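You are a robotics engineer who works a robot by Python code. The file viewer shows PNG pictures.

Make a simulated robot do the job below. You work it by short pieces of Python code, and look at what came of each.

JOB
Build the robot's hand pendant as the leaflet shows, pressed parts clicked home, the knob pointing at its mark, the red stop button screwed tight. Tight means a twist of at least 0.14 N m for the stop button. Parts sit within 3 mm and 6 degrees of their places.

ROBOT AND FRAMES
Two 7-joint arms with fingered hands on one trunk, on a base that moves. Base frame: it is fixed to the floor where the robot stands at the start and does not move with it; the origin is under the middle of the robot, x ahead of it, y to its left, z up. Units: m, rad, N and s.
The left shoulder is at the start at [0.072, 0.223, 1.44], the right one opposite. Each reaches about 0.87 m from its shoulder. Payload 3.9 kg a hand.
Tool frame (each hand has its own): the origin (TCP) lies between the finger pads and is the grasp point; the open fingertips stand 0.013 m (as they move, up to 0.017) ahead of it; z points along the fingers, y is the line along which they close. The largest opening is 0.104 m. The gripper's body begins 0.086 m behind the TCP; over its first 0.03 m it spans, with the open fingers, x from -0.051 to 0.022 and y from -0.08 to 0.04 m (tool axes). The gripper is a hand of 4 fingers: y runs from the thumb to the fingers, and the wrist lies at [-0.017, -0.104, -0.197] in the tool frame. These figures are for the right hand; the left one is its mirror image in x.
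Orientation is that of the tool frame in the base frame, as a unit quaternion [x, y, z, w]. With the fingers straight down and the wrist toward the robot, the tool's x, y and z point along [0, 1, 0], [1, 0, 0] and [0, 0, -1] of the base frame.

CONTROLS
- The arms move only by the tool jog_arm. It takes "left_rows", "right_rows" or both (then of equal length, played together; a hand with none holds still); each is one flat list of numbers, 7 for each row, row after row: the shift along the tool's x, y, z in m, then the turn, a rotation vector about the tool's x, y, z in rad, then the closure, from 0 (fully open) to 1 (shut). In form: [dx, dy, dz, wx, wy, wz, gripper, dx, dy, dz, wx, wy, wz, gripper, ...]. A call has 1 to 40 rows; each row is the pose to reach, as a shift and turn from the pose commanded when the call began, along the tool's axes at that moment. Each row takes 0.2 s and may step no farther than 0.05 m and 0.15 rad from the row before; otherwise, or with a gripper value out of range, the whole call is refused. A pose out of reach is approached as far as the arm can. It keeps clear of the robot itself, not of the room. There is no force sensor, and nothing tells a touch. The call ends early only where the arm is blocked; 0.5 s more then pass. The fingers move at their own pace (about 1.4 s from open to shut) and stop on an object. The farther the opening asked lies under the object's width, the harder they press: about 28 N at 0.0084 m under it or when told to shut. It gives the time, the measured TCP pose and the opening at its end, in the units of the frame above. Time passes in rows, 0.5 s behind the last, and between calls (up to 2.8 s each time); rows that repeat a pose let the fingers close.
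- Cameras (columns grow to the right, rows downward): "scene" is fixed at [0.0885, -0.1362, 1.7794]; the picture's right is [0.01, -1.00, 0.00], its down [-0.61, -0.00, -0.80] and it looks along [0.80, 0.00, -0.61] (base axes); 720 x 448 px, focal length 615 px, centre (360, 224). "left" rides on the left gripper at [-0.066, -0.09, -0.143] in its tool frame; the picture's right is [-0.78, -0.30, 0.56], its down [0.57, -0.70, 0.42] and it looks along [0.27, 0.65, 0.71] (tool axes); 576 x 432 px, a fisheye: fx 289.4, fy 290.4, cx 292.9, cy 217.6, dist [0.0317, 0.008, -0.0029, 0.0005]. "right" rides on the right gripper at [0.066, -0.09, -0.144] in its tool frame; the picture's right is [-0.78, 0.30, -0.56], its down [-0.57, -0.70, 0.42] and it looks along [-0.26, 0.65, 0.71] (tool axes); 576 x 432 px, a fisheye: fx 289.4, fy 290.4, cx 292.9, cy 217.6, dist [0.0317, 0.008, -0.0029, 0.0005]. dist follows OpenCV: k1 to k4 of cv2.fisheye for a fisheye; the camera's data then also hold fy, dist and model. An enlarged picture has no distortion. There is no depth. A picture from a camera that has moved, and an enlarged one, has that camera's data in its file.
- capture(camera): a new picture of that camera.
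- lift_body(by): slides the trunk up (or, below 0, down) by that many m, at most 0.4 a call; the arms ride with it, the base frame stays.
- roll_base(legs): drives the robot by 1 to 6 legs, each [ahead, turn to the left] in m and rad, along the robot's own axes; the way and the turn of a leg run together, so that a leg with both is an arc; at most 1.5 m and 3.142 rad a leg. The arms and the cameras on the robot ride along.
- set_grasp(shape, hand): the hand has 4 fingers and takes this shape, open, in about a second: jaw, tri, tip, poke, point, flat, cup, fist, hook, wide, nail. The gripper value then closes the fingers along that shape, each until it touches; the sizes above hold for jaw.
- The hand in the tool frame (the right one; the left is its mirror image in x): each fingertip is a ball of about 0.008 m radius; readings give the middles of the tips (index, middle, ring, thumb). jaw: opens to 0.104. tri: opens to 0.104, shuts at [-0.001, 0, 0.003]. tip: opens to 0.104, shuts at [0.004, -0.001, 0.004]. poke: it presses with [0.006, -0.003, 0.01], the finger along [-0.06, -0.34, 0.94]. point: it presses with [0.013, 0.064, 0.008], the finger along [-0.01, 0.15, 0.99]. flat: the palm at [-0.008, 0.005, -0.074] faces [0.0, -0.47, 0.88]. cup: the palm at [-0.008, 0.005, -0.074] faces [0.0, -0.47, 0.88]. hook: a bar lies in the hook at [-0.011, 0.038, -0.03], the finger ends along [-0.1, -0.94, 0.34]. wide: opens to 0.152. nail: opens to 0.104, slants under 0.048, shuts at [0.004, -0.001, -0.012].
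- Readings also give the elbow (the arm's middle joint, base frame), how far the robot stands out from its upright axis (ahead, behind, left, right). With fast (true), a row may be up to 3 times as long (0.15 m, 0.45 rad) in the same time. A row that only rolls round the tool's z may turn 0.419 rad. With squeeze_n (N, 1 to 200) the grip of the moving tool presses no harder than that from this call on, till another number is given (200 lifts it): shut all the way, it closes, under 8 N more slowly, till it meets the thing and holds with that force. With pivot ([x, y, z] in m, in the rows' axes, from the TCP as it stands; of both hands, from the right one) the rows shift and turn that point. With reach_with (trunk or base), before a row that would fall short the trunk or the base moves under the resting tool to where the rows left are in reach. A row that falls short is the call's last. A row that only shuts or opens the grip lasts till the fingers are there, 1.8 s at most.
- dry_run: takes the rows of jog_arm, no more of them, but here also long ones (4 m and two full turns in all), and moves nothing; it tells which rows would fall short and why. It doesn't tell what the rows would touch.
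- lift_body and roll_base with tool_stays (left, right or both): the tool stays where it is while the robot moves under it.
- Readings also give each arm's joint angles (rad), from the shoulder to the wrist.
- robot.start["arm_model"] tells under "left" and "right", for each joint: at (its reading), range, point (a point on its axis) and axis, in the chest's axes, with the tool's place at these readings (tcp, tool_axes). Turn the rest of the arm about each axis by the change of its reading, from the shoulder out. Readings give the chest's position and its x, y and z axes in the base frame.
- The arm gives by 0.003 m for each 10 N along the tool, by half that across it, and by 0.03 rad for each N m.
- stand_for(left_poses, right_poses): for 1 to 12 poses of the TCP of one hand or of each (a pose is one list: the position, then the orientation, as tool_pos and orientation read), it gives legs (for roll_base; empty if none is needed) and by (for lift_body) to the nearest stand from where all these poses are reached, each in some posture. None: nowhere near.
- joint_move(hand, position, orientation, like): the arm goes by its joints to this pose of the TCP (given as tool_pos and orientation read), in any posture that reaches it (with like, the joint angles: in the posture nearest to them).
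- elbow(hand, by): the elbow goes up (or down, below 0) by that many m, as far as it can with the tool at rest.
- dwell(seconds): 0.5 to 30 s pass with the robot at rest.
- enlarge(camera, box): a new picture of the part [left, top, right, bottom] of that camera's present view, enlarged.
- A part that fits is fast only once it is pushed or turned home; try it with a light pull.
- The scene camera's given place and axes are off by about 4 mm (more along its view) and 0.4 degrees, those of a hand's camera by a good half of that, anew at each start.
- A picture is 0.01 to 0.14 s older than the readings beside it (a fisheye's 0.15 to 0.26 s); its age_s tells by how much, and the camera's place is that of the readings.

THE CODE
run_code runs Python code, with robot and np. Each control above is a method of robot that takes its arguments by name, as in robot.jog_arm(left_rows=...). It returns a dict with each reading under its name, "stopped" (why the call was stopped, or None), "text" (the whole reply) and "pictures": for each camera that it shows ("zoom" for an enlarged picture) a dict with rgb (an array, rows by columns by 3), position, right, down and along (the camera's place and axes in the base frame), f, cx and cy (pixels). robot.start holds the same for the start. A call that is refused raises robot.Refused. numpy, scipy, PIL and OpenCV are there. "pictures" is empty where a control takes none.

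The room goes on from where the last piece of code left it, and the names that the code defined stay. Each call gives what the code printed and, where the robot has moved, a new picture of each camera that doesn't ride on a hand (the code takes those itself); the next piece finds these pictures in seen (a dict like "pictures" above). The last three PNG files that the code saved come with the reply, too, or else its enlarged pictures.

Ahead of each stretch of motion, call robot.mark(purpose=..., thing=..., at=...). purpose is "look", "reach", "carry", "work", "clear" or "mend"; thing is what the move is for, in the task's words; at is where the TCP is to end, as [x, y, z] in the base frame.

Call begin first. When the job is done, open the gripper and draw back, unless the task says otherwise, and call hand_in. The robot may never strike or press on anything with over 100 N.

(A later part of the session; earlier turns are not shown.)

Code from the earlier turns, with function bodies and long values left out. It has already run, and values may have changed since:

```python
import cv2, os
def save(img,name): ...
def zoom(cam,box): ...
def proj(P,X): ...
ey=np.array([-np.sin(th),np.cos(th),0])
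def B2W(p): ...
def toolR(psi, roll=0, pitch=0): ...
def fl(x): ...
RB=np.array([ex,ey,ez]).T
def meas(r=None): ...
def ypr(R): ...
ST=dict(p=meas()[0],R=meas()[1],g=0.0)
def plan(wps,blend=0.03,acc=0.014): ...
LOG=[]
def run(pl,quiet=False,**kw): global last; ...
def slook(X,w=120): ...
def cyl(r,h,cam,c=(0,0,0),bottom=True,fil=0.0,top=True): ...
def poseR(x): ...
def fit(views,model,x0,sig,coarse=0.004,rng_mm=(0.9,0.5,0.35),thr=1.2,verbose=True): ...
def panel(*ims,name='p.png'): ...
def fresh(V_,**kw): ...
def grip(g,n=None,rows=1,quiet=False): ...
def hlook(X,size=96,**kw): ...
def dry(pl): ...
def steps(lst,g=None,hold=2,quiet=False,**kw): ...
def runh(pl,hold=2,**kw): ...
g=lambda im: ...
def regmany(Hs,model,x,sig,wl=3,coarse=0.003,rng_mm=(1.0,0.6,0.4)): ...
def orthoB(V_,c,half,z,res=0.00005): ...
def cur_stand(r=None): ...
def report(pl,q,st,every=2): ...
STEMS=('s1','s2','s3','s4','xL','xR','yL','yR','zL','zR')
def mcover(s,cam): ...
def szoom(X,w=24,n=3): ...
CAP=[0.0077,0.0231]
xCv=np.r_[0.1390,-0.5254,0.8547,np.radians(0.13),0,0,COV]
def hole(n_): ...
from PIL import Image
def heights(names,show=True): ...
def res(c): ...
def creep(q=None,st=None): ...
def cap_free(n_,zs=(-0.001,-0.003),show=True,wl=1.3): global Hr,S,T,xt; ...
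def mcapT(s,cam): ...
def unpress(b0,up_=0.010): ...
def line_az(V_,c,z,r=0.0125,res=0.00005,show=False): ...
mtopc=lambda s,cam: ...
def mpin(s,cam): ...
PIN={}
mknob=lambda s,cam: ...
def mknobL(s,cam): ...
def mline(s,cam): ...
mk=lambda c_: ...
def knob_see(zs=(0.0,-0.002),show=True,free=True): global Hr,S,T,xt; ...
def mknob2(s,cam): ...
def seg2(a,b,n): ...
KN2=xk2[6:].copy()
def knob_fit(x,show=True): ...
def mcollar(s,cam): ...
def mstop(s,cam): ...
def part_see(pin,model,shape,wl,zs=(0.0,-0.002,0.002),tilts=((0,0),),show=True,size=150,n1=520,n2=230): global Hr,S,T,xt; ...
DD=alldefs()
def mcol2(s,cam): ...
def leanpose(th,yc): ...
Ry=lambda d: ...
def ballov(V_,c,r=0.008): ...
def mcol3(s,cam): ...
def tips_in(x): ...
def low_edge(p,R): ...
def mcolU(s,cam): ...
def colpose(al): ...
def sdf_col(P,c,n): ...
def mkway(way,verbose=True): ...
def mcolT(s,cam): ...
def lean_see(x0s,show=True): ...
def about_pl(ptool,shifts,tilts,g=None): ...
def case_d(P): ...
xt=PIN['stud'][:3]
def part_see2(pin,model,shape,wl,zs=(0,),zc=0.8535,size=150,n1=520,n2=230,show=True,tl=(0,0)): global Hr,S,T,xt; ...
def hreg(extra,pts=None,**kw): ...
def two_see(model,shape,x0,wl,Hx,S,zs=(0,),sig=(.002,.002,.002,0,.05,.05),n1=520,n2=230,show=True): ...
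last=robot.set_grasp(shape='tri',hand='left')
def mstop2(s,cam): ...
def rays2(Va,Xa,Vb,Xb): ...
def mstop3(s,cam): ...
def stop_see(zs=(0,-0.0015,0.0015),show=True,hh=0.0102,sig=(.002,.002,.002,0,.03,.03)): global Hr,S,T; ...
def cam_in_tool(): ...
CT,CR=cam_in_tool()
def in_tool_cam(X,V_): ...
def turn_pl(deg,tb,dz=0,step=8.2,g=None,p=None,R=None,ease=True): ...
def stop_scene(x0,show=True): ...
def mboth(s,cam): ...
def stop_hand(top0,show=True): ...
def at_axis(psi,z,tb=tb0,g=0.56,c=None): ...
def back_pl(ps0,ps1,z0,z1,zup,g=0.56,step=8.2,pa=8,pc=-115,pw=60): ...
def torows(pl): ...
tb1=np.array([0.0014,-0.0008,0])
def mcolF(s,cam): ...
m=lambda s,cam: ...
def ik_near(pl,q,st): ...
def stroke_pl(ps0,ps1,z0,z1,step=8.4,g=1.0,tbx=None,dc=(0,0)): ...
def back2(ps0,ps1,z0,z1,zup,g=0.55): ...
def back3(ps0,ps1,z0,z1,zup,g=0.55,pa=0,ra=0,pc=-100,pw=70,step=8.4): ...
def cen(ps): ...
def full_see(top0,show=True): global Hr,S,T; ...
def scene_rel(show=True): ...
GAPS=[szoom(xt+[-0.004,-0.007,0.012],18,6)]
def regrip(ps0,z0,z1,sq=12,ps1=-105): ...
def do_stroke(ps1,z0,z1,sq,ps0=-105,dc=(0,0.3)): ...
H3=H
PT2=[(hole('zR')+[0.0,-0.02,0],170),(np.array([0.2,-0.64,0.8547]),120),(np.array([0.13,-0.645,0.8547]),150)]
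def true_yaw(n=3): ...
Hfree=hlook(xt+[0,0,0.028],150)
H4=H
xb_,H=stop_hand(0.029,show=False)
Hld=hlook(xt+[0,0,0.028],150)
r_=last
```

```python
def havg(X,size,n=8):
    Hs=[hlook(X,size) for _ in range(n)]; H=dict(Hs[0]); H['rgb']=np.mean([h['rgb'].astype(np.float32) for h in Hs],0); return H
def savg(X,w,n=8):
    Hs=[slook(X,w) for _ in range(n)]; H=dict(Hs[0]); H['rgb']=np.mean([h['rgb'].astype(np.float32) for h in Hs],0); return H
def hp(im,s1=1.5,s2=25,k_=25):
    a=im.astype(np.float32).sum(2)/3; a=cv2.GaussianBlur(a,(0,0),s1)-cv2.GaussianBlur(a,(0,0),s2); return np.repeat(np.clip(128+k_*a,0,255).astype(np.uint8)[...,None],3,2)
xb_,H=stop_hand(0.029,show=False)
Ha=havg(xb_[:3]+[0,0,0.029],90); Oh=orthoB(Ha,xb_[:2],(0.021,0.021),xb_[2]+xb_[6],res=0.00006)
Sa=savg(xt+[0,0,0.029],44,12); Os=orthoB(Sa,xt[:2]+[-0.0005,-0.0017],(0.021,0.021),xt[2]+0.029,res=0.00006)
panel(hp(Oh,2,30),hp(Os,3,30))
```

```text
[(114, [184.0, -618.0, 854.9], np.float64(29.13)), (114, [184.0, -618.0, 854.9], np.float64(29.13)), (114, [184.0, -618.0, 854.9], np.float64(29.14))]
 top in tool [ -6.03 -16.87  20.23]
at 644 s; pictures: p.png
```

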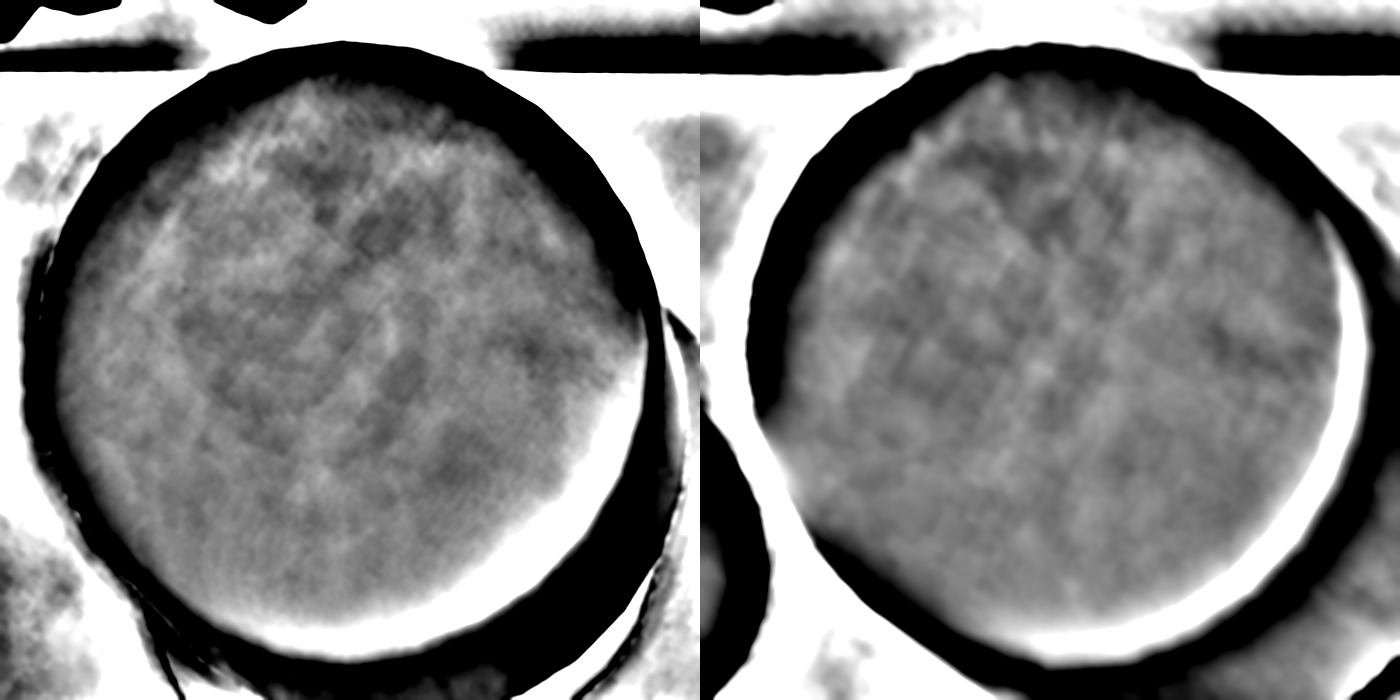

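```python
def top_tex(H,x0=None,res=0.0001):
    best=None
    for z in (0.0283,0.0293):
        Q=[fresh(H,wl=0.8)]; Q[0]['rgb']=H['rgb'].astype(np.uint8)
        x=fit(Q,mstop3,np.r_[xt[0],xt[1]-0.003,0.8543+z,0,0,0,0.019,0.0103],[.004,.004,.001,0,0,0,0,0],coarse=0.005,rng_mm=(1.2,0.8,0.5,0.4),verbose=False); n=int(Q[0]['ov'][-1][1].sum())
        if best is None or n>best[0]: best=(n,x)
    x=best[1]; O=orthoB(H,x[:2],(0.02,0.02),x[2],res=res).astype(np.float32); n=O.shape[0]; yy,xx=np.mgrid[:n,:n]; r=np.hypot(yy-n/2,xx-n/2)*res
    m=((O[...,0]>1.5*O[...,1])&(O[...,0]>70)&(r<0.016)).astype(np.uint8); m=cv2.erode(m,np.ones((11,11),np.uint8)).astype(np.float32)
    a=np.log(O.sum(2)+1); bl=lambda s:cv2.GaussianBlur(a*m,(0,0),s)/np.maximum(cv2.GaussianBlur(m,(0,0),s),1e-3)
    t=bl(1.6)-bl(9); t=t-cv2.GaussianBlur(t*m,(0,0),9)/np.maximum(cv2.GaussianBlur(m,(0,0),9),1e-3); s=1.48*np.median(np.abs(t[m>0])); return np.clip(t/s,-2.5,2.5)*m,m,best[0]
def tex_turn(A,B,rng=np.arange(-180,180,1.0)):
    """turn of the button from picture A to B, seen from above, positive = anticlockwise"""
    n=A[0].shape[0]; out=[]
    for d in rng:
        M=cv2.getRotationMatrix2D((n/2,n/2),float(d),1); a=cv2.warpAffine(A[0],M,(n,n)); m=cv2.warpAffine(A[1],M,(n,n))
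        c=cv2.matchTemplate(np.pad(B[0],8).astype(np.float32),a.astype(np.float32),cv2.TM_CCORR); w=(m*B[1]).sum(); out.append(c.max()/max(w,1))
    out=np.array(out); i=out.argmax(); o2=out[np.abs((rng-rng[i]+180)%360-180)>12]; return rng[i],round(float(out[i]),2),round(float(o2.max()),2) if len(o2) else None
Tnow=top_tex(Ha); T4=top_tex(H4); Tfree=top_tex(Hfree); T3=top_tex(H3); Tld=top_tex(Hld)
print([t[2] for t in(T3,Tfree,T4,Tld,Tnow)])
print('stroke 4',tex_turn(T3,Tfree),'return',tex_turn(Tfree,T4),'stroke 5',tex_turn(T4,Tnow),tex_turn(Tfree,Tnow),'lift-off',tex_turn(Tld,Tnow))
panel(*[np.repeat(np.clip(128+45*t[0],0,255).astype(np.uint8)[...,None],3,2) for t in(T3,Tfree,T4,Tnow)])
```

```text
[38, 35, 41, 50, 64]
stroke 4 (np.float64(113.0), 0.16, 0.13) return (np.float64(-87.0), 0.14, 0.13) stroke 5 (np.float64(-91.0), 0.11, 0.11) (np.float64(-4.0), 0.12, 0.11) lift-off (np.float64(12.0), 0.12, 0.11)
at 644 s; pictures: p.png
```

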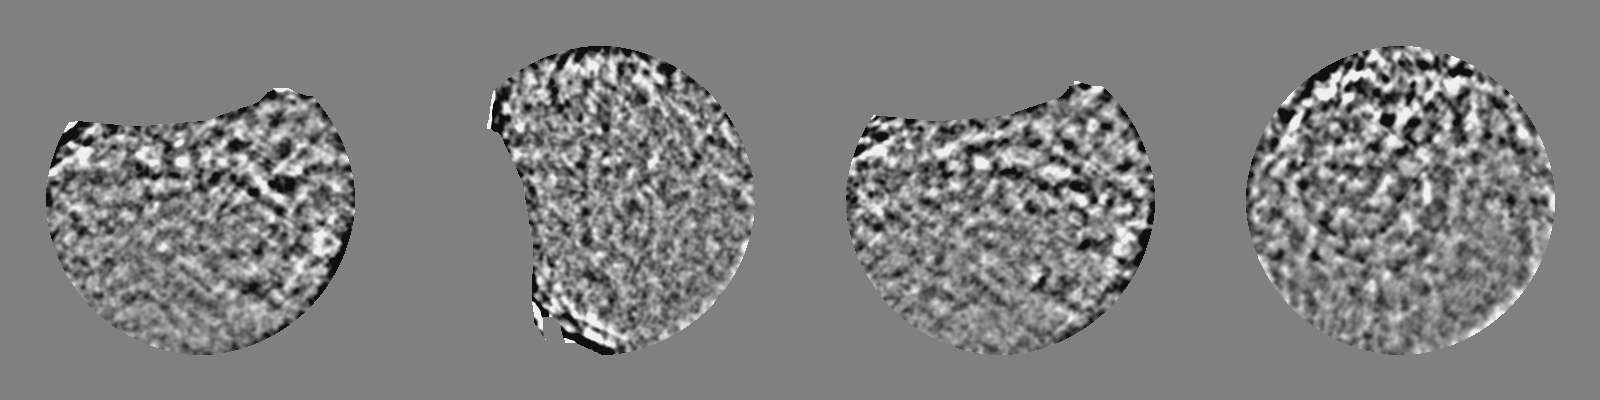

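```python
def top_tex(H,s1=4,s2=16,res=0.0001,x=None,rmax=0.0165):
    if x is None:
        if 'xtop' not in H:
            best=None
            for z in (0.0283,0.0293):
                Q=[fresh(H,wl=0.8)]; Q[0]['rgb']=H['rgb'].astype(np.uint8)
                x=fit(Q,mstop3,np.r_[xt[0],xt[1]-0.002,0.8543+z,0,0,0,0.019,0.0103],[.004,.004,.001,0,0,0,0,0],coarse=0.005,rng_mm=(1.2,0.8,0.5,0.4),verbose=False); n=int(Q[0]['ov'][-1][1].sum())
                if best is None or n>best[0]: best=(n,x)
            H['xtop']=best[1]
        x=H['xtop']
    O=orthoB(H,x[:2],(0.02,0.02),x[2],res=res).astype(np.float32); n=O.shape[0]; yy,xx=np.mgrid[:n,:n]; r=np.hypot(yy-n/2,xx-n/2)*res
    m=((O[...,0]>1.5*O[...,1])&(O[...,0]>70)).astype(np.uint8); m=cv2.erode(m,np.ones((25,25),np.uint8)).astype(np.float32)*(r<rmax)
    m=m.astype(np.float32); bl=lambda a,s:cv2.GaussianBlur(a*m,(0,0),s)/np.maximum(cv2.GaussianBlur(m,(0,0),s),1e-3)
    a=np.log(np.maximum(O[...,0]-O[...,1]*0.5-O[...,2]*0.5,1)) if MODE else np.log(O.sum(2)+1)
    t=a-bl(a,s2); t=t-bl(t,s2); t=bl(t,s1); s=1.48*np.median(np.abs(t[m>0])); return (np.clip(t/s,-2.2,2.2)*m).astype(np.float32),m,s
for MODE in (0,1):
  for s1,s2 in ((3,14),(5,22)):
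    Ts={n_:top_tex(h,s1,s2) for n_,h in dict(T3=H3,free=Hfree,T4=H4,ld=Hld,now=Ha,scene=Sa).items()}
    print(MODE,s1,s2,'hand-scene',tex_turn(Ts['now'],Ts['scene'],np.arange(-180,180,2.)),'lift-off',tex_turn(Ts['ld'],Ts['now'],np.arange(-180,180,2.)),'return',tex_turn(Ts['free'],Ts['T4'],np.arange(-180,180,2.)),'stroke4',tex_turn(Ts['T3'],Ts['T4'],np.arange(-180,180,2.)),'stroke5',tex_turn(Ts['free'],Ts['now'],np.arange(-180,180,2.)))
    if s1==5: panel(*[np.repeat(np.clip(128+50*Ts[n_][0],0,255).astype(np.uint8)[...,None],3,2) for n_ in('free','T4','ld','now','scene')][:4 if False else 5],name='m%d.png'%MODE)
for MODE in (0,1):
    im=np.array(Image.open('m%d.png'%MODE)); save(cv2.resize(im,None,fx=0.9,fy=0.9),'m%d.png'%MODE)
```

```text
0 3 14 hand-scene (np.float64(2.0), 0.37, 0.17) lift-off (np.float64(24.0), 0.16, 0.16) return (np.float64(-138.0), 0.24, 0.23) stroke4 (np.float64(0.0), 0.78, 0.28) stroke5 (np.float64(30.0), 0.21, 0.2)
0 5 22 hand-scene (np.float64(2.0), 0.61, 0.26) lift-off (np.float64(-26.0), 0.31, 0.25) return (np.float64(-104.0), 0.42, 0.36) stroke4 (np.float64(0.0), 1.09, 0.59) stroke5 (np.float64(2.0), 0.35, 0.33)
1 3 14 hand-scene (np.float64(2.0), 0.5, 0.22) lift-off (np.float64(-20.0), 0.19, 0.17) return (np.float64(34.0), 0.21, 0.17) stroke4 (np.float64(0.0), 0.78, 0.2) stroke5 (np.float64(-12.0), 0.3, 0.3)
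1 5 22 hand-scene (np.float64(2.0), 0.78, 0.4) lift-off (np.float64(0.0), 0.29, 0.26) return (np.float64(98.0), 0.25, 0.2) stroke4 (np.float64(0.0), 0.97, 0.37) stroke5 (np.float64(66.0), 0.59, 0.49)
at 644 s; pictures: m0.png, m1.png
```

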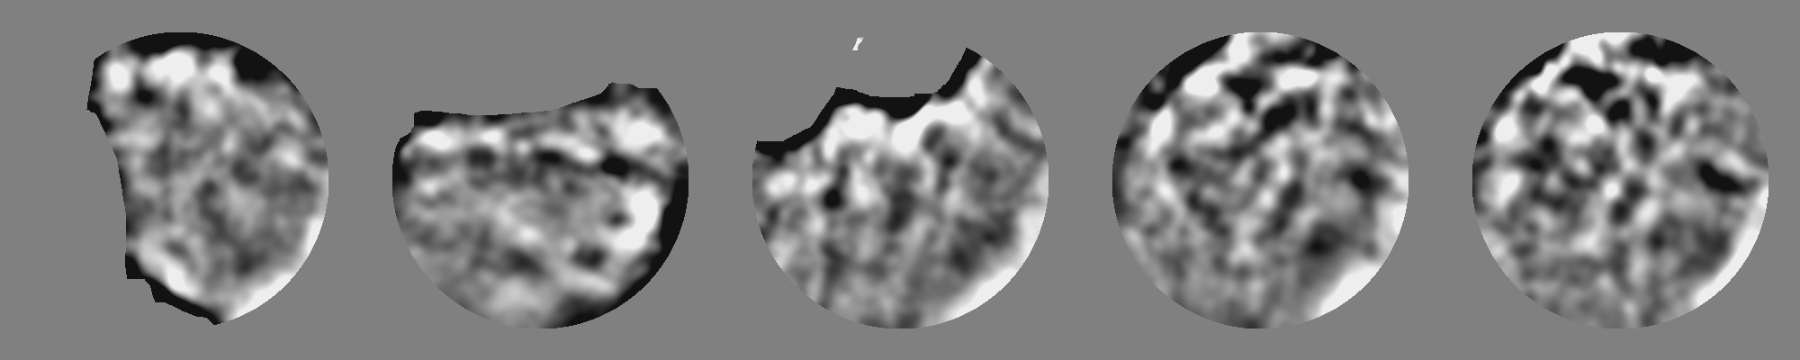

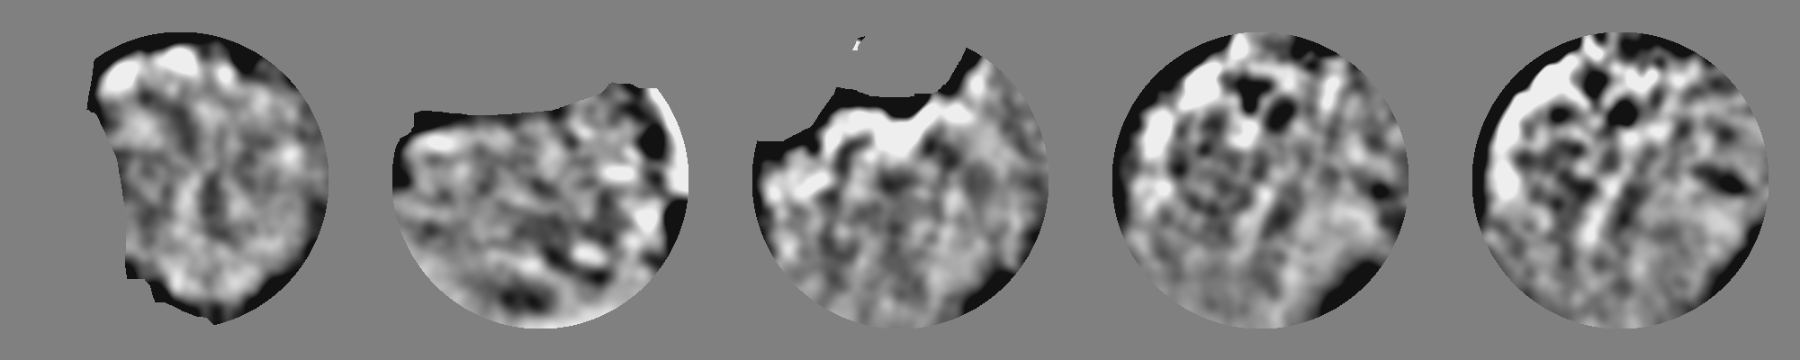

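```python
from scipy.ndimage import map_coordinates
def outline(H):
    x=H['xtop']; cam=H['position']-x[:3]; az=np.arctan2(cam[1],cam[0]); res=[]
    red=H['rgb'].astype(np.float32); red=cv2.GaussianBlur(red[...,0]-red[...,1],(0,0),0.7); lum=cv2.GaussianBlur(H['rgb'].astype(np.float32)[...,1],(0,0),0.7)
    for z,a0,a1 in ((-0.0003,az+1.65,az+2*np.pi-1.65),(-0.010,az-1.25,az+1.25)):
        an=np.arange(a0,a1,np.radians(0.4)); rr=np.arange(0.0179,0.0196,0.00002)
        P=x[:3]+np.stack([np.cos(an)[:,None]*rr,np.sin(an)[:,None]*rr,z+0*an[:,None]*rr],-1); uv=proj(H,P)
        V=map_coordinates(lum,[uv[...,1],uv[...,0]],order=3,mode='nearest'); Rd=map_coordinates(red,[uv[...,1],uv[...,0]],order=1,mode='nearest')
        G=np.abs(np.gradient(V,axis=1)); G=np.maximum(G-0.4*G.max(1,keepdims=True),0); e=(G*rr).sum(1)/np.maximum(G.sum(1),1e-9)
        ok=(Rd[:,5]>50)&(np.abs(V[:,-5]-V[:,5])>18)&(np.abs(e-0.01875)<0.0005); res.append((an,e,ok))
    return res
def facets(H,ns=(20,24,28,32,36,40,48,64),verbose=True):
    A=[];E=[]
    for an,e,ok in outline(H):
        w=ok.astype(float); sm=cv2.GaussianBlur((e*w)[None],(0,0),18)[0]/np.maximum(cv2.GaussianBlur(w[None],(0,0),18)[0],1e-6); d=np.clip((e-sm)*1000,-0.12,0.12); A+=list(an[ok]); E+=list(d[ok])
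    A=np.array(A);E=np.array(E); out={n:2*np.mean(E*np.exp(1j*n*A)) for n in ns}
    if verbose: print(len(A),{n:(round(abs(c),3),round(np.degrees(np.angle(c))/n,2)) for n,c in out.items()})
    return out
for n_,h in dict(T3=H3,free=Hfree,T4=H4,ld=Hld,now=Ha,scene=Sa).items(): print(n_,end=' '); facets(h)
```

```text
T3 356 {20: (np.float64(0.017), np.float64(-7.31)), 24: (np.float64(0.013), np.float64(0.34)), 28: (np.float64(0.039), np.float64(0.51)), 32: (np.float64(0.019), np.float64(-1.22)), 36: (np.float64(0.013), np.float64(-3.34)), 40: (np.float64(0.009), np.float64(1.24)), 48: (np.float64(0.01), np.float64(0.55)), 64: (np.float64(0.002), np.float64(1.35))}
free 305 {20: (np.float64(0.002), np.float64(-0.86)), 24: (np.float64(0.012), np.float64(0.81)), 28: (np.float64(0.044), np.float64(4.22)), 32: (np.float64(0.023), np.float64(2.93)), 36: (np.float64(0.012), np.float64(1.94)), 40: (np.float64(0.014), np.float64(-2.98)), 48: (np.float64(0.018), np.float64(1.29)), 64: (np.float64(0.006), np.float64(-1.32))}
T4 455 {20: (np.float64(0.013), np.float64(-6.2)), 24: (np.float64(0.021), np.float64(-4.13)), 28: (np.float64(0.043), np.float64(5.27)), 32: (np.float64(0.014), np.float64(-2.82)), 36: (np.float64(0.002), np.float64(2.59)), 40: (np.float64(0.007), np.float64(-4.42)), 48: (np.float64(0.009), np.float64(0.97)), 64: (np.float64(0.002), np.float64(-0.59))}
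ld 538 {20: (np.float64(0.011), np.float64(2.31)), 24: (np.float64(0.011), np.float64(-1.1)), 28: (np.float64(0.041), np.float64(0.16)), 32: (np.float64(0.005), np.float64(-0.99)), 36: (np.float64(0.002), np.float64(-0.32)), 40: (np.float64(0.01), np.float64(3.94)), 48: (np.float64(0.003), np.float64(-1.78)), 64: (np.float64(0.006), np.float64(0.85))}
now 787 {20: (np.float64(0.006), np.float64(1.52)), 24: (np.float64(0.01), np.float64(3.18)), 28: (np.float64(0.046), np.float64(0.8)), 32: (np.float64(0.004), np.float64(-0.49)), 36: (np.float64(0.003), np.float64(2.1)), 40: (np.float64(0.004), np.float64(-4.45)), 48: (np.float64(0.001), np.float64(1.05)), 64: (np.float64(0.001), np.float64(1.39))}
scene 694 {20: (np.float64(0.016), np.float64(-3.88)), 24: (np.float64(0.019), np.float64(-1.1)), 28: (np.float64(0.043), np.float64(0.71)), 32: (np.float64(0.014), np.float64(0.57)), 36: (np.float64(0.004), np.float64(4.09)), 40: (np.float64(0.004), np.float64(3.38)), 48: (np.float64(0.003), np.float64(0.83)), 64: (np.float64(0.008), np.float64(0.81))}
at 644 s; pictures: none, as the robot has not moved
```

```python
C5=np.array([0.1829,-0.6165])
fin=at_axis(34,0.8806,tb1,0.55,C5)
pl=plan([(at_axis(10,0.903,tb1,0.55,C5+[0.006,0])[0],toolR(10),0.6,0.012),(at_axis(34,0.897,tb1,0.55,C5)[0],toolR(34),0.53,0.015),(fin[0],fin[1],0.55,0.006)],blend=0.006)
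print(len(pl),[(round(a[2]*1000),round(c_,2)) for a,b,c_ in pl]); d=dry(pl); assert d.startswith('every'),d
report(pl,np.array(last['left_joint angles']),cur_stand(),0)
robot.mark(purpose='reach',thing='red stop button (deeper hold for the final twist)',at=fl(B2W(fin[0])))
runh(pl,hold=2)
xb_,H=stop_hand(0.029)
def phase(scene=True):
    H=havg(xt+[0,-0.002,0.026],110,4); top_tex(H); out=[np.degrees(np.angle(facets(H,(28,),False)[28]))/28,abs(facets(H,(28,),False)[28])]
    if scene:
        S=savg(xt+[0,0,0.026],44,8); top_tex(S); c_=facets(S,(28,),False)[28]; out+=[np.degrees(np.angle(c_))/28,abs(c_)]
    print('facet phase (deg, amplitude): hand, scene',np.round(out,3)); return H
Hp0=phase()
```

```text
23 [(904, 0.97), (904, 0.93), (904, 0.89), (904, 0.85), (904, 0.82), (903, 0.78), (903, 0.74), (903, 0.7), (903, 0.67), (903, 0.63), (903, 0.6), (902, 0.59), (902, 0.58), (901, 0.58), (900, 0.57), (900, 0.56), (899, 0.55), (898, 0.55), (898, 0.54), (896, 0.53), (892, 0.54), (886, 0.54), (881, 0.55)]
rows 23 min leaf 0.099 wall 0.346 margin 0.21 maxerr 0.0000 maxdq 0.02 end [ 1.12  0.12 -1.93  1.42 -2.4   1.53 -0.49]
t 649.2 stop None | meas [ 182.5 -617.6  880. ] [34.1  0.1  0.2] | cmd [ 184.3 -617.2  880.6] [34.  0.  0.] | gap 0.0472 | elbow [ 0.214 -0.429  1.299] chest z 1.4359 
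  q [1.131, 0.105, -1.937, 1.414, -2.382, 1.522, -0.48] tips [[-10.4, 30.8, 3.8], [10.7, 31.1, 2.9], [29.5, -7.2, -54.4], [0.0, -32.4, 2.3]]
[(99, [183.7, -618.1, 854.0], np.float64(29.22)), (99, [183.7, -618.1, 854.0], np.float64(29.23)), (98, [183.7, -618.1, 854.0], np.float64(29.22))]
 top in tool [-0.89  0.55 -2.91]
facet phase (deg, amplitude): hand, scene [1.887 0.037 0.507 0.03 ]
at 649 s; pictures: scene, p.png
```

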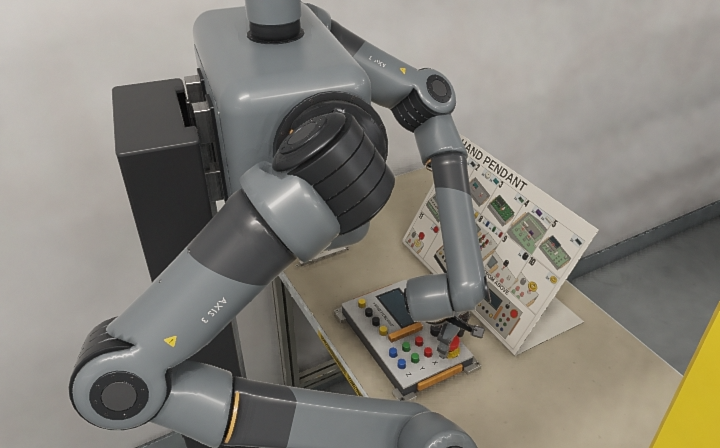

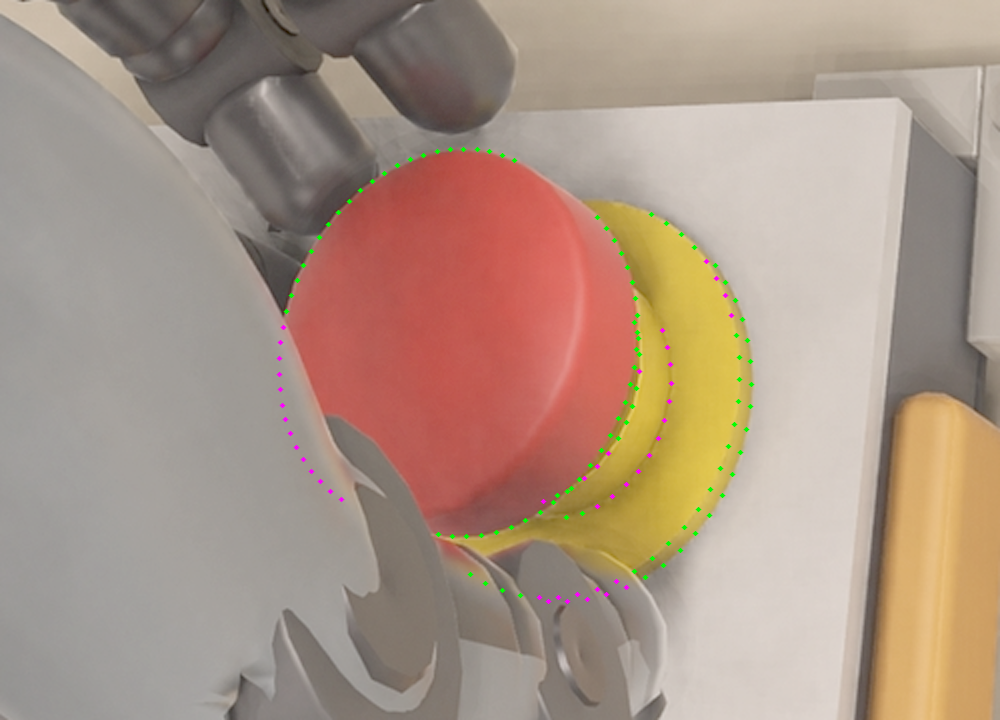

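```python
C5=C5+[0.0020,-0.0010]
robot.mark(purpose='work',thing='red stop button (final twist, check that it is tight)',at=fl(B2W(at_axis(14.7,0.881,tb1,1,C5)[0])))
run([at_axis(34,0.8810,tb1,0.6,C5)],quiet=True); grip(1.0,16,rows=1)
Hp1=phase(); tipsA=np.array(last['left_fingertips']); yA=ypr(meas()[1])[0]
run([at_axis(a,0.8810,tb1,1.0,C5) for a in (31,26.5,22,17.5,14.7,14.7)])
Hp2=phase(); print('heading lag',round(yA-34,2),round(ypr(meas()[1])[0]-14.7,2)); print((np.array(last['left_fingertips'])-tipsA)*1000)
def hfix(): 
    return g(zoom('left',[225,215,385,375])['rgb'])
panel(g(Hp1['rgb'].astype(np.uint8)),g(Hp2['rgb'].astype(np.uint8)))
```

```text
t 650.9 stop None | meas [ 185.1 -620.1  879.6] [34.1  0.1  0.2] | cmd [ 186.3 -618.2  881. ] [34.  0.  0.] | gap 0.0303 | elbow [ 0.214 -0.432  1.301] chest z 1.4358 
  q [1.131, 0.105, -1.936, 1.407, -2.382, 1.518, -0.487] tips [[-8.9, 20.8, 3.5], [11.1, 22.7, 3.9], [30.2, -6.3, -56.1], [-0.1, -24.5, 3.1]]
facet phase (deg, amplitude): hand, scene [1.626 0.014 1.713 0.037]
t 652.7 stop None | meas [ 184.5 -620.6  879.6] [15.6 -0.  -0.1] | cmd [ 186.  -618.7  881. ] [14.7  0.   0. ] | gap 0.0295 | elbow [ 0.224 -0.435  1.319] chest z 1.437 
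  q [1.199, 0.127, -2.026, 1.527, -2.503, 1.412, -0.602] tips [[-8.9, 20.8, 3.5], [10.2, 22.0, 3.1], [29.9, -5.3, -63.7], [-4.6, -22.4, 3.1]]
facet phase (deg, amplitude): hand, scene [-0.408  0.026 -0.772  0.042]
heading lag 0.09 0.86
[[ 0.   0.   0. ]
 [-0.9 -0.7 -0.8]
 [-0.3  1.  -7.6]
 [-4.5  2.1  0. ]]
at 653 s; pictures: scene, p.png
```

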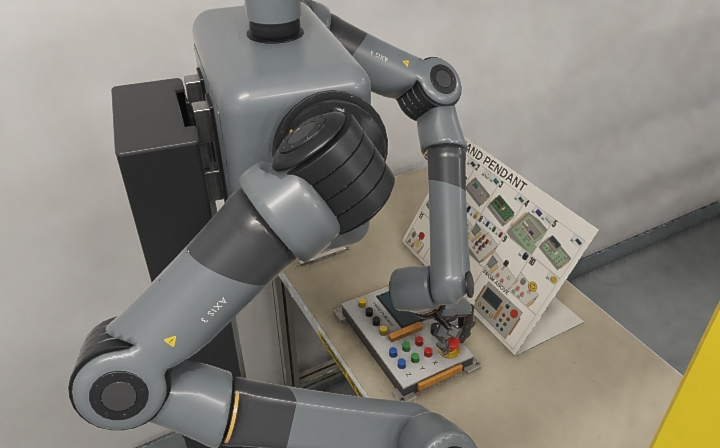

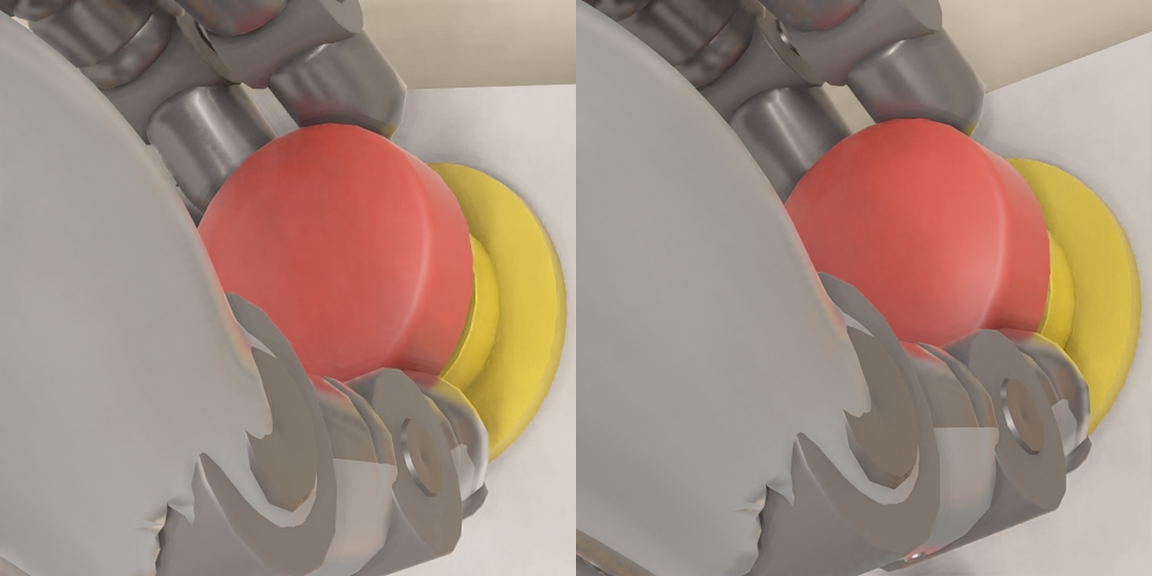

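```python
top_=np.array([0.165,-0.585,0.975])
robot.mark(purpose='clear',thing='red stop button',at=fl(B2W(top_)))
grip(0.56,quiet=True)
p=ST['p']
pl=plan([(p+[0,0,0.03],ST['R'],0.52,0.015),(top_,toolR(-5),0.0,0.025)],blend=0.015); d=dry(pl); assert d.startswith('every'),d
report(pl,np.array(last['left_joint angles']),cur_stand(),0)
runh(pl,hold=2)
X=scene_rel(show=False); Hp3=phase()
F=robot.capture(camera='left')['pictures']['left']; save(g(cv2.resize(F['rgb'],None,fx=2,fy=2,interpolation=cv2.INTER_CUBIC)),'a.png')
save(g(szoom([0.138,-0.525,0.86],190,3)),'b.png')
```

```text
rows 8 min leaf 0.108 wall 0.346 margin 0.30 maxerr 0.0000 maxdq 0.09 end [ 1.49  0.31 -2.07  2.04 -2.56  1.4  -0.65]
t 656.3 stop None | meas [ 164.7 -587.2  975.3] [-5.1 -0.1  0.1] | cmd [ 165. -585.  975.] [-5.  0.  0.] | gap 0.1014 | elbow [ 0.26  -0.411  1.41 ] chest z 1.4361 
  q [1.485, 0.316, -2.07, 2.042, -2.564, 1.405, -0.656] tips [[-11.8, 59.5, 2.9], [10.9, 60.0, 4.1], [30.5, -7.1, -53.5], [-0.6, -59.8, 0.7]]
fit [ 138.22 -525.74  854.7 ] deg [-0.19  0.    0.  ] shape [159.8  249.7   23.9   54.8   60.11 112.15   8.55   8.     3.99] ['142/340 0.16mm']
board shift [[-0.24, -0.06], [-0.04, 0.02]] button top [ 0.24 -0.47 28.77] 64
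facet phase (deg, amplitude): hand, scene [0.634 0.04  0.387 0.04 ]
at 656 s; pictures: scene, a.png, b.png
```

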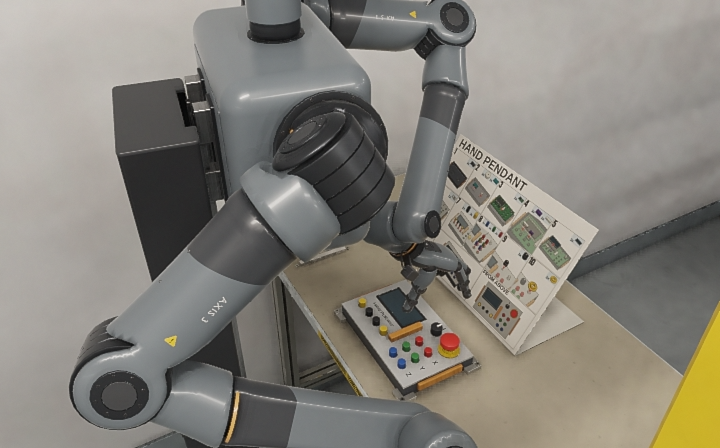

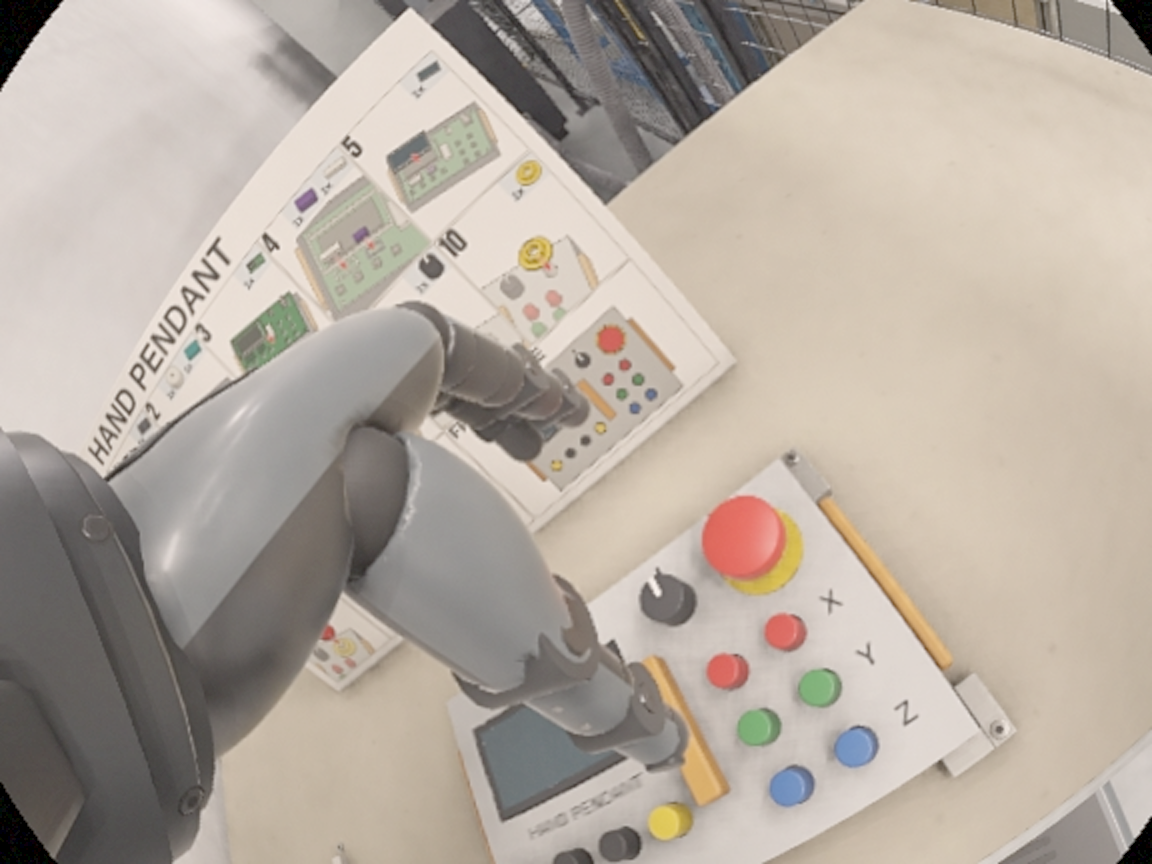

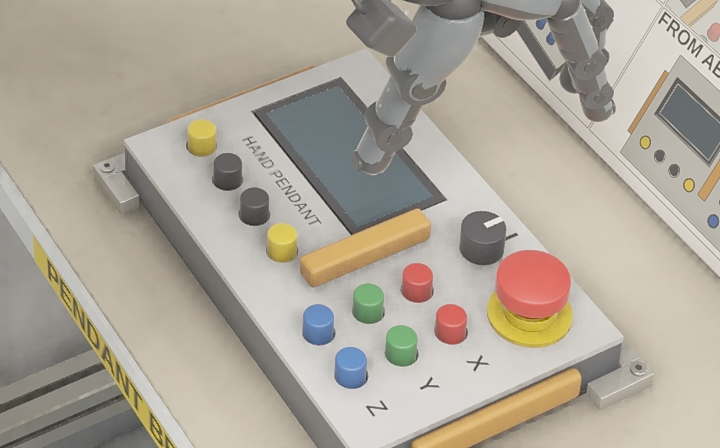

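```python
names=['s2','s3','s4']+[a for a in STEMS if a[0] in 'xyz']
ex=[hlook(hole(n_)+[0,0,0.008],48) for n_ in names]+[hlook(PIN['shaft'][:3]+[0,0,0.01],60),hlook(xt+[0,0,0.014],80)]
Hr,T=hreg(ex,pts=[(hole('yR'),130),(hole('s4'),130),(np.array([0.19,-0.63,0.8547]),110),(np.array([0.08,-0.63,0.8547]),130)])
m=lambda s,cam:cyl(s[0],0.011,cam,c=(0,0,-0.011),fil=0.001,bottom=False)
Sall={}
for n_,Hx in zip(names,Hr):
    h_=hole(n_); Sx=regmany([slook(h_)],mcover,xCv,(.002,.002,0,.004,0,0),wl=2.5,coarse=0.002)[0][0]; wl=2.5 if n_ in('s2','s3') else 1.3; best=None
    for z in (0.0125,0.0135,0.0145):
        Q=[fresh(Hx,wl=wl),fresh(Sx,wl=wl)]; xx=fit(Q,m,np.r_[h_+[0,0,z],0,0,0,CAP],[.001,.001,.002,0,0,0,0,0],coarse=0.0,rng_mm=(1.2,0.8,0.5,0.4),verbose=False); n=[int(q['ov'][-1][1].sum()) for q in Q]
        if best is None or sum(n)>best[0]: best=(sum(n),xx,n)
    print('>>',n_,((best[1][:3]-h_)*1000).round(2),best[2])
print(DD['knob_see'][1][:900]); print(DD['knob_fit'][1]); print(DD['line_az'][1])
```

```text
Traceback (most recent call last):
  File "code37", line 20, in hlook
    F=hv(FULL['F'],rd); u=proj(F,np.array(X,float)); x0=np.clip(u[0]-size/2,0,576-size); y0=np.clip(u[1]-size/2,0,432-size)
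  File "code37", line 15, in hv
    Q=toB(corr(Y,np.r_[Rt@m[:3],Rt@m[3:]])); Q['cx']-=0.5; Q['cy']-=0.5; Q['rd']=rd; Q['raw']=nop(Z); return Q
  File "code28", line 8, in toB
    Q=dict(P); Q['position']=W2B(P['position'])
                             ~~~^^^^^^^^^^^^^^^
  File "code6", line 10, in W2B
    def W2B(p): d=np.asarray(p)-C; return np.array([d@ex,d@ey,d[2]])
                                                    ~^~~
ValueError: matmul: Input operand 1 has a mismatch in its core dimension 0, with gufunc signature (n?,k),(k,m?)->(n?,m?) (size 11 is different from 3)
at 656 s; pictures: 1963_zoom.png, 1964_zoom.png, 1965_zoom.png
```

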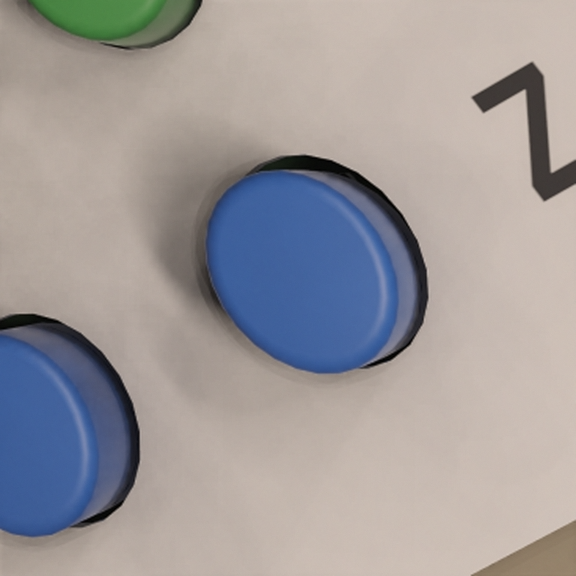

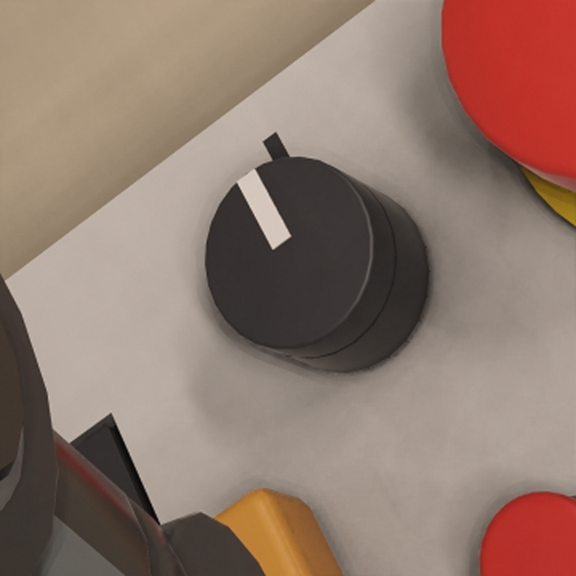

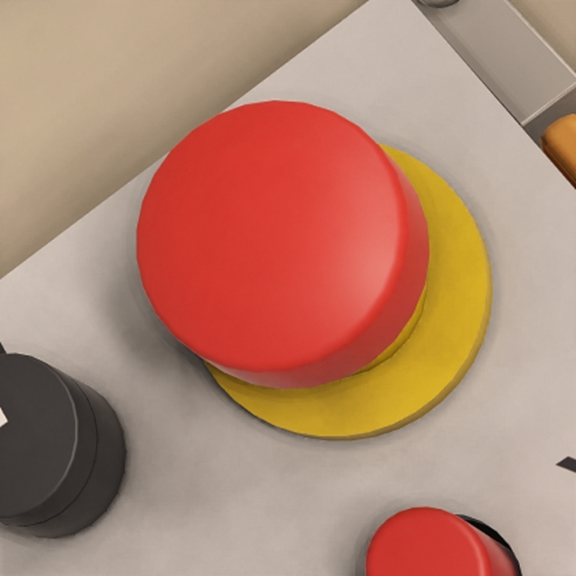

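```python
EXV=ex; ex=RB[:,0].copy(); print(ex,ey,RB[:,1],meas()[0])
Hr,T=hreg(EXV,pts=[(hole('yR'),130),(hole('s4'),130),(np.array([0.19,-0.63,0.8547]),110),(np.array([0.08,-0.63,0.8547]),130)])
m=lambda s,cam:cyl(s[0],0.011,cam,c=(0,0,-0.011),fil=0.001,bottom=False)
res_=[]
for n_,Hx in zip(names,Hr):
    h_=hole(n_); Sx=regmany([slook(h_)],mcover,xCv,(.002,.002,0,.004,0,0),wl=2.5,coarse=0.002)[0][0]; wl=2.5 if n_ in('s2','s3') else 1.3; best=None
    for z in (0.0125,0.0135,0.0145):
        Q=[fresh(Hx,wl=wl),fresh(Sx,wl=wl)]; xx=fit(Q,m,np.r_[h_+[0,0,z],0,0,0,CAP],[.001,.001,.002,0,0,0,0,0],coarse=0.0,rng_mm=(1.2,0.8,0.5,0.4),verbose=False); n=[int(q['ov'][-1][1].sum()) for q in Q]
        if best is None or sum(n)>best[0]: best=(sum(n),xx,n)
    res_.append((n_,((best[1][:3]-h_)*1000).round(2),best[2]))
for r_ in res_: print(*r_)
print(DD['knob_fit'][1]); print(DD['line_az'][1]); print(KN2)
save(g(szoom([0.185,-0.588,0.865],70,3)),'a.png')
```

```text
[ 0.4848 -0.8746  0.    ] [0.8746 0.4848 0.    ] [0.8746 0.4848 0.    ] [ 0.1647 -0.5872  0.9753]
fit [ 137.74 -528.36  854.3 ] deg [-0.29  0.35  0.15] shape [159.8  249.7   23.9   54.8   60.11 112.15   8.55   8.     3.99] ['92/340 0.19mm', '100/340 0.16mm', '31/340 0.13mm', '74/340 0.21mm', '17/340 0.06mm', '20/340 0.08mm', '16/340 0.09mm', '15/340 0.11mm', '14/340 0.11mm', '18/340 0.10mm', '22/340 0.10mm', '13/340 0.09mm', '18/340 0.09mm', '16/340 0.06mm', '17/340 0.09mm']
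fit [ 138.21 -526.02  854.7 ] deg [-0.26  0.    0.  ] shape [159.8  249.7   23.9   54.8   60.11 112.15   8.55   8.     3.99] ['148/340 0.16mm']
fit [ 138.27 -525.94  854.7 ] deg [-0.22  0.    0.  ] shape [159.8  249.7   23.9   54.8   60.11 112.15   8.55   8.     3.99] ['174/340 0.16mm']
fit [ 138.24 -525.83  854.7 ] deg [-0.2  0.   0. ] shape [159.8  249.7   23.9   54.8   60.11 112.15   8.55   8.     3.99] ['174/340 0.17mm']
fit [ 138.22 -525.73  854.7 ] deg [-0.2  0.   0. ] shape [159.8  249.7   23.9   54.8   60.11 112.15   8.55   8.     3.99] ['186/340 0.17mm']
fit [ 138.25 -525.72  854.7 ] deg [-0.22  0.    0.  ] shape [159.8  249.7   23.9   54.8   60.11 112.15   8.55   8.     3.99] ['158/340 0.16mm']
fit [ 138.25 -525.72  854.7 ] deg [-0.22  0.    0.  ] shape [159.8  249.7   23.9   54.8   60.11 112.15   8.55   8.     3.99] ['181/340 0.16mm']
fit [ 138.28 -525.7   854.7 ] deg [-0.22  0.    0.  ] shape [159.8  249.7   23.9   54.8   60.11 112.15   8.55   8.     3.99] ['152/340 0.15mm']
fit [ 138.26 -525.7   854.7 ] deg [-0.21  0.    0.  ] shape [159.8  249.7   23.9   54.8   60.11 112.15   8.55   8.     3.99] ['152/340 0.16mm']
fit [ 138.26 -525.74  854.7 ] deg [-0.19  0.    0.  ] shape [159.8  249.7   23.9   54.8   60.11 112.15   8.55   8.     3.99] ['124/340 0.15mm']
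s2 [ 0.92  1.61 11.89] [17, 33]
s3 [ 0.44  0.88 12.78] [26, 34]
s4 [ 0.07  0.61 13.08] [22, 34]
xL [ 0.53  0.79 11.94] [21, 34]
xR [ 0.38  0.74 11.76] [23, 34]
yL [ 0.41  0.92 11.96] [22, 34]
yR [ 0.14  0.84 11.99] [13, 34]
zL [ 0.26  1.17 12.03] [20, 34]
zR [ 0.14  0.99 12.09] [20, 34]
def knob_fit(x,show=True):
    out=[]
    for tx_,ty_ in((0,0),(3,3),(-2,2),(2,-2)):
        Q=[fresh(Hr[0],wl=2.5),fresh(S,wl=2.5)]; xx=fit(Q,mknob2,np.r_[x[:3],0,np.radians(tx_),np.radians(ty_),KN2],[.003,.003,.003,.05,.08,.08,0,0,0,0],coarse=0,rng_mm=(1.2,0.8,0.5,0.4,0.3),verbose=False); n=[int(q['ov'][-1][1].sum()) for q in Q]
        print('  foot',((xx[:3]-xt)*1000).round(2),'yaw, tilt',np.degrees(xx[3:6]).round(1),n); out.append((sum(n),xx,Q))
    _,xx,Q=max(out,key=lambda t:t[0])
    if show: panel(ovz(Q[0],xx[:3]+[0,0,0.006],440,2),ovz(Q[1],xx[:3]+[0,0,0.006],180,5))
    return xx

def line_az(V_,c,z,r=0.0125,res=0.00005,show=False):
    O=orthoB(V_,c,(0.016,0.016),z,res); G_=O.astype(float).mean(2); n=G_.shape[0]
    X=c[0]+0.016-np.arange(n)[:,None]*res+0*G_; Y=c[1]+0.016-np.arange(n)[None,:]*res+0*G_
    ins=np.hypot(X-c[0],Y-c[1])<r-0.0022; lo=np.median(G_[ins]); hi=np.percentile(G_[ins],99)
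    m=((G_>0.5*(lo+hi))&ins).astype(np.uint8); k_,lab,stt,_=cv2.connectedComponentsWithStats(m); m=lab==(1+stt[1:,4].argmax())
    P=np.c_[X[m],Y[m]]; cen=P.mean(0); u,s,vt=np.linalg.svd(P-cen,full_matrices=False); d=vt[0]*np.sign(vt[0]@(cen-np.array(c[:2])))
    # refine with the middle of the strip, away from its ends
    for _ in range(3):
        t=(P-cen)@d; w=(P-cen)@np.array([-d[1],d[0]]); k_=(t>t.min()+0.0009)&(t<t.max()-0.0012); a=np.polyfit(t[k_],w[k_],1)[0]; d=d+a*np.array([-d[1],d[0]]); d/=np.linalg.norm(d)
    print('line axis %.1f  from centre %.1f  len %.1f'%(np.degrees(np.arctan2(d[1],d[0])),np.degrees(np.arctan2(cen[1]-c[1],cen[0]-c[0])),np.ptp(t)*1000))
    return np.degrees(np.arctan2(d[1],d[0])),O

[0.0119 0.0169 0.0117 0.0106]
at 656 s; pictures: a.png
```

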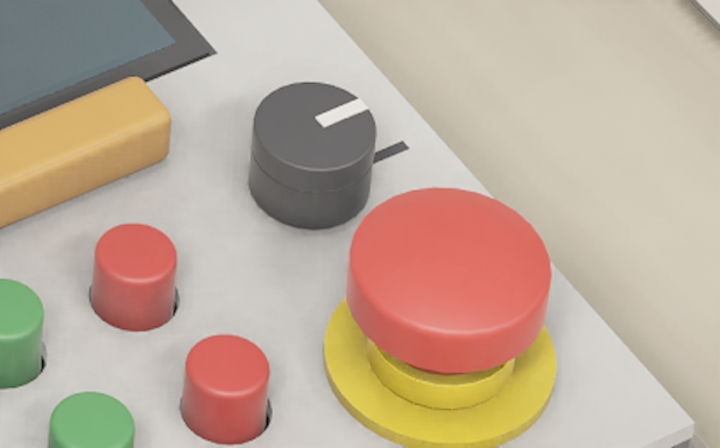

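```python
import io,contextlib
buf=io.StringIO()
with contextlib.redirect_stdout(buf): heights(['s1','s2','s3','s4']+[a for a in STEMS if a[0] in 'xyz'])
print('\n'.join(l for l in buf.getvalue().split('\n') if 'top over' in l))
xk=PIN['shaft'][:3].copy(); Sk=regmany([slook(xk+[-0.02,0,0])],mcover,xCv,(.002,.002,0,.004,0,0),wl=2.5,coarse=0.002)[0][0]
Q=[fresh(Hr[-2],wl=2.5),fresh(Sk,wl=2.5)]; xx=fit(Q,mknob2,np.r_[xk,0,0,0,KN2],[.002,.002,.002,.05,.03,.03,0,0,0,0],coarse=0,rng_mm=(1.2,0.8,0.5,0.4,0.3)); print('knob foot',((xx[:3]-xk)*1000).round(2),'yaw',np.degrees(xx[3]).round(1))
a1,O1=line_az(Hr[-2],xx[:2],xx[2]+0.0169); a2,O2=line_az(Sk,xx[:2],xx[2]+0.0169)
Om=orthoB(Sk,xk[:2]+[0.012,0],(0.016,0.016),xk[2],0.00005)
panel(g(O1),g(O2),g(Om))
Q=[fresh(Hr[-1],wl=0.8),fresh(Sk,wl=0.8)]
xc_=two_see(mcolF,[],np.r_[xt,0,0,0],0.8,Hr[-1],Sk,zs=(0,),sig=(.002,.002,.002,0,.01,.01),show=False)
x=two_see(mstop3,[0.019,0.0103],np.r_[xt+[0,0,0.0288],0,0,0],0.8,Hr[-1],Sk,zs=(0,),sig=(.002,.002,.002,0,.01,.01),show=False)
```

```text
s1 top over cover 14.48 [-0.13  0.07] 18
s2 top over cover 14.12 [-0.08  0.05] 18
s3 top over cover 13.81 [-0.12  0.07] 18
s4 top over cover 13.50 [-0.12  0.07] 18
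xL top over cover 12.90 [-0.04  0.03] 18
xR top over cover 12.67 [-0.11  0.08] 18
yL top over cover 13.01 [-0.2   0.14] 18
yR top over cover 12.82 [-0.31  0.22] 18
zL top over cover 13.28 [-0.32  0.2 ] 18
zR top over cover 13.14 [-0.44  0.29] 18
fit [ 138.22 -525.74  854.7 ] deg [-0.19  0.    0.  ] shape [159.8  249.7   23.9   54.8   60.11 112.15   8.55   8.     3.99] ['166/340 0.16mm']
fit [ 188.08 -564.4   854.51] deg [ 1.73 -0.55  0.26] shape [11.91 16.9  11.71 10.57] ['75/103 0.09mm', '88/103 0.20mm']
knob foot [ 0.69 -0.37 -0.19] yaw 1.7
line axis 0.1  from centre 3.6  len 9.0
line axis 0.0  from centre 4.5  len 9.2
  foot [ 0.71 -0.44 -0.46] tilt [-0.3  0.2] [57, 72]
  foot [ 0.52 -0.17 28.48] tilt [ 0.  -0.9] [59, 64]
at 656 s; pictures: p.png
```

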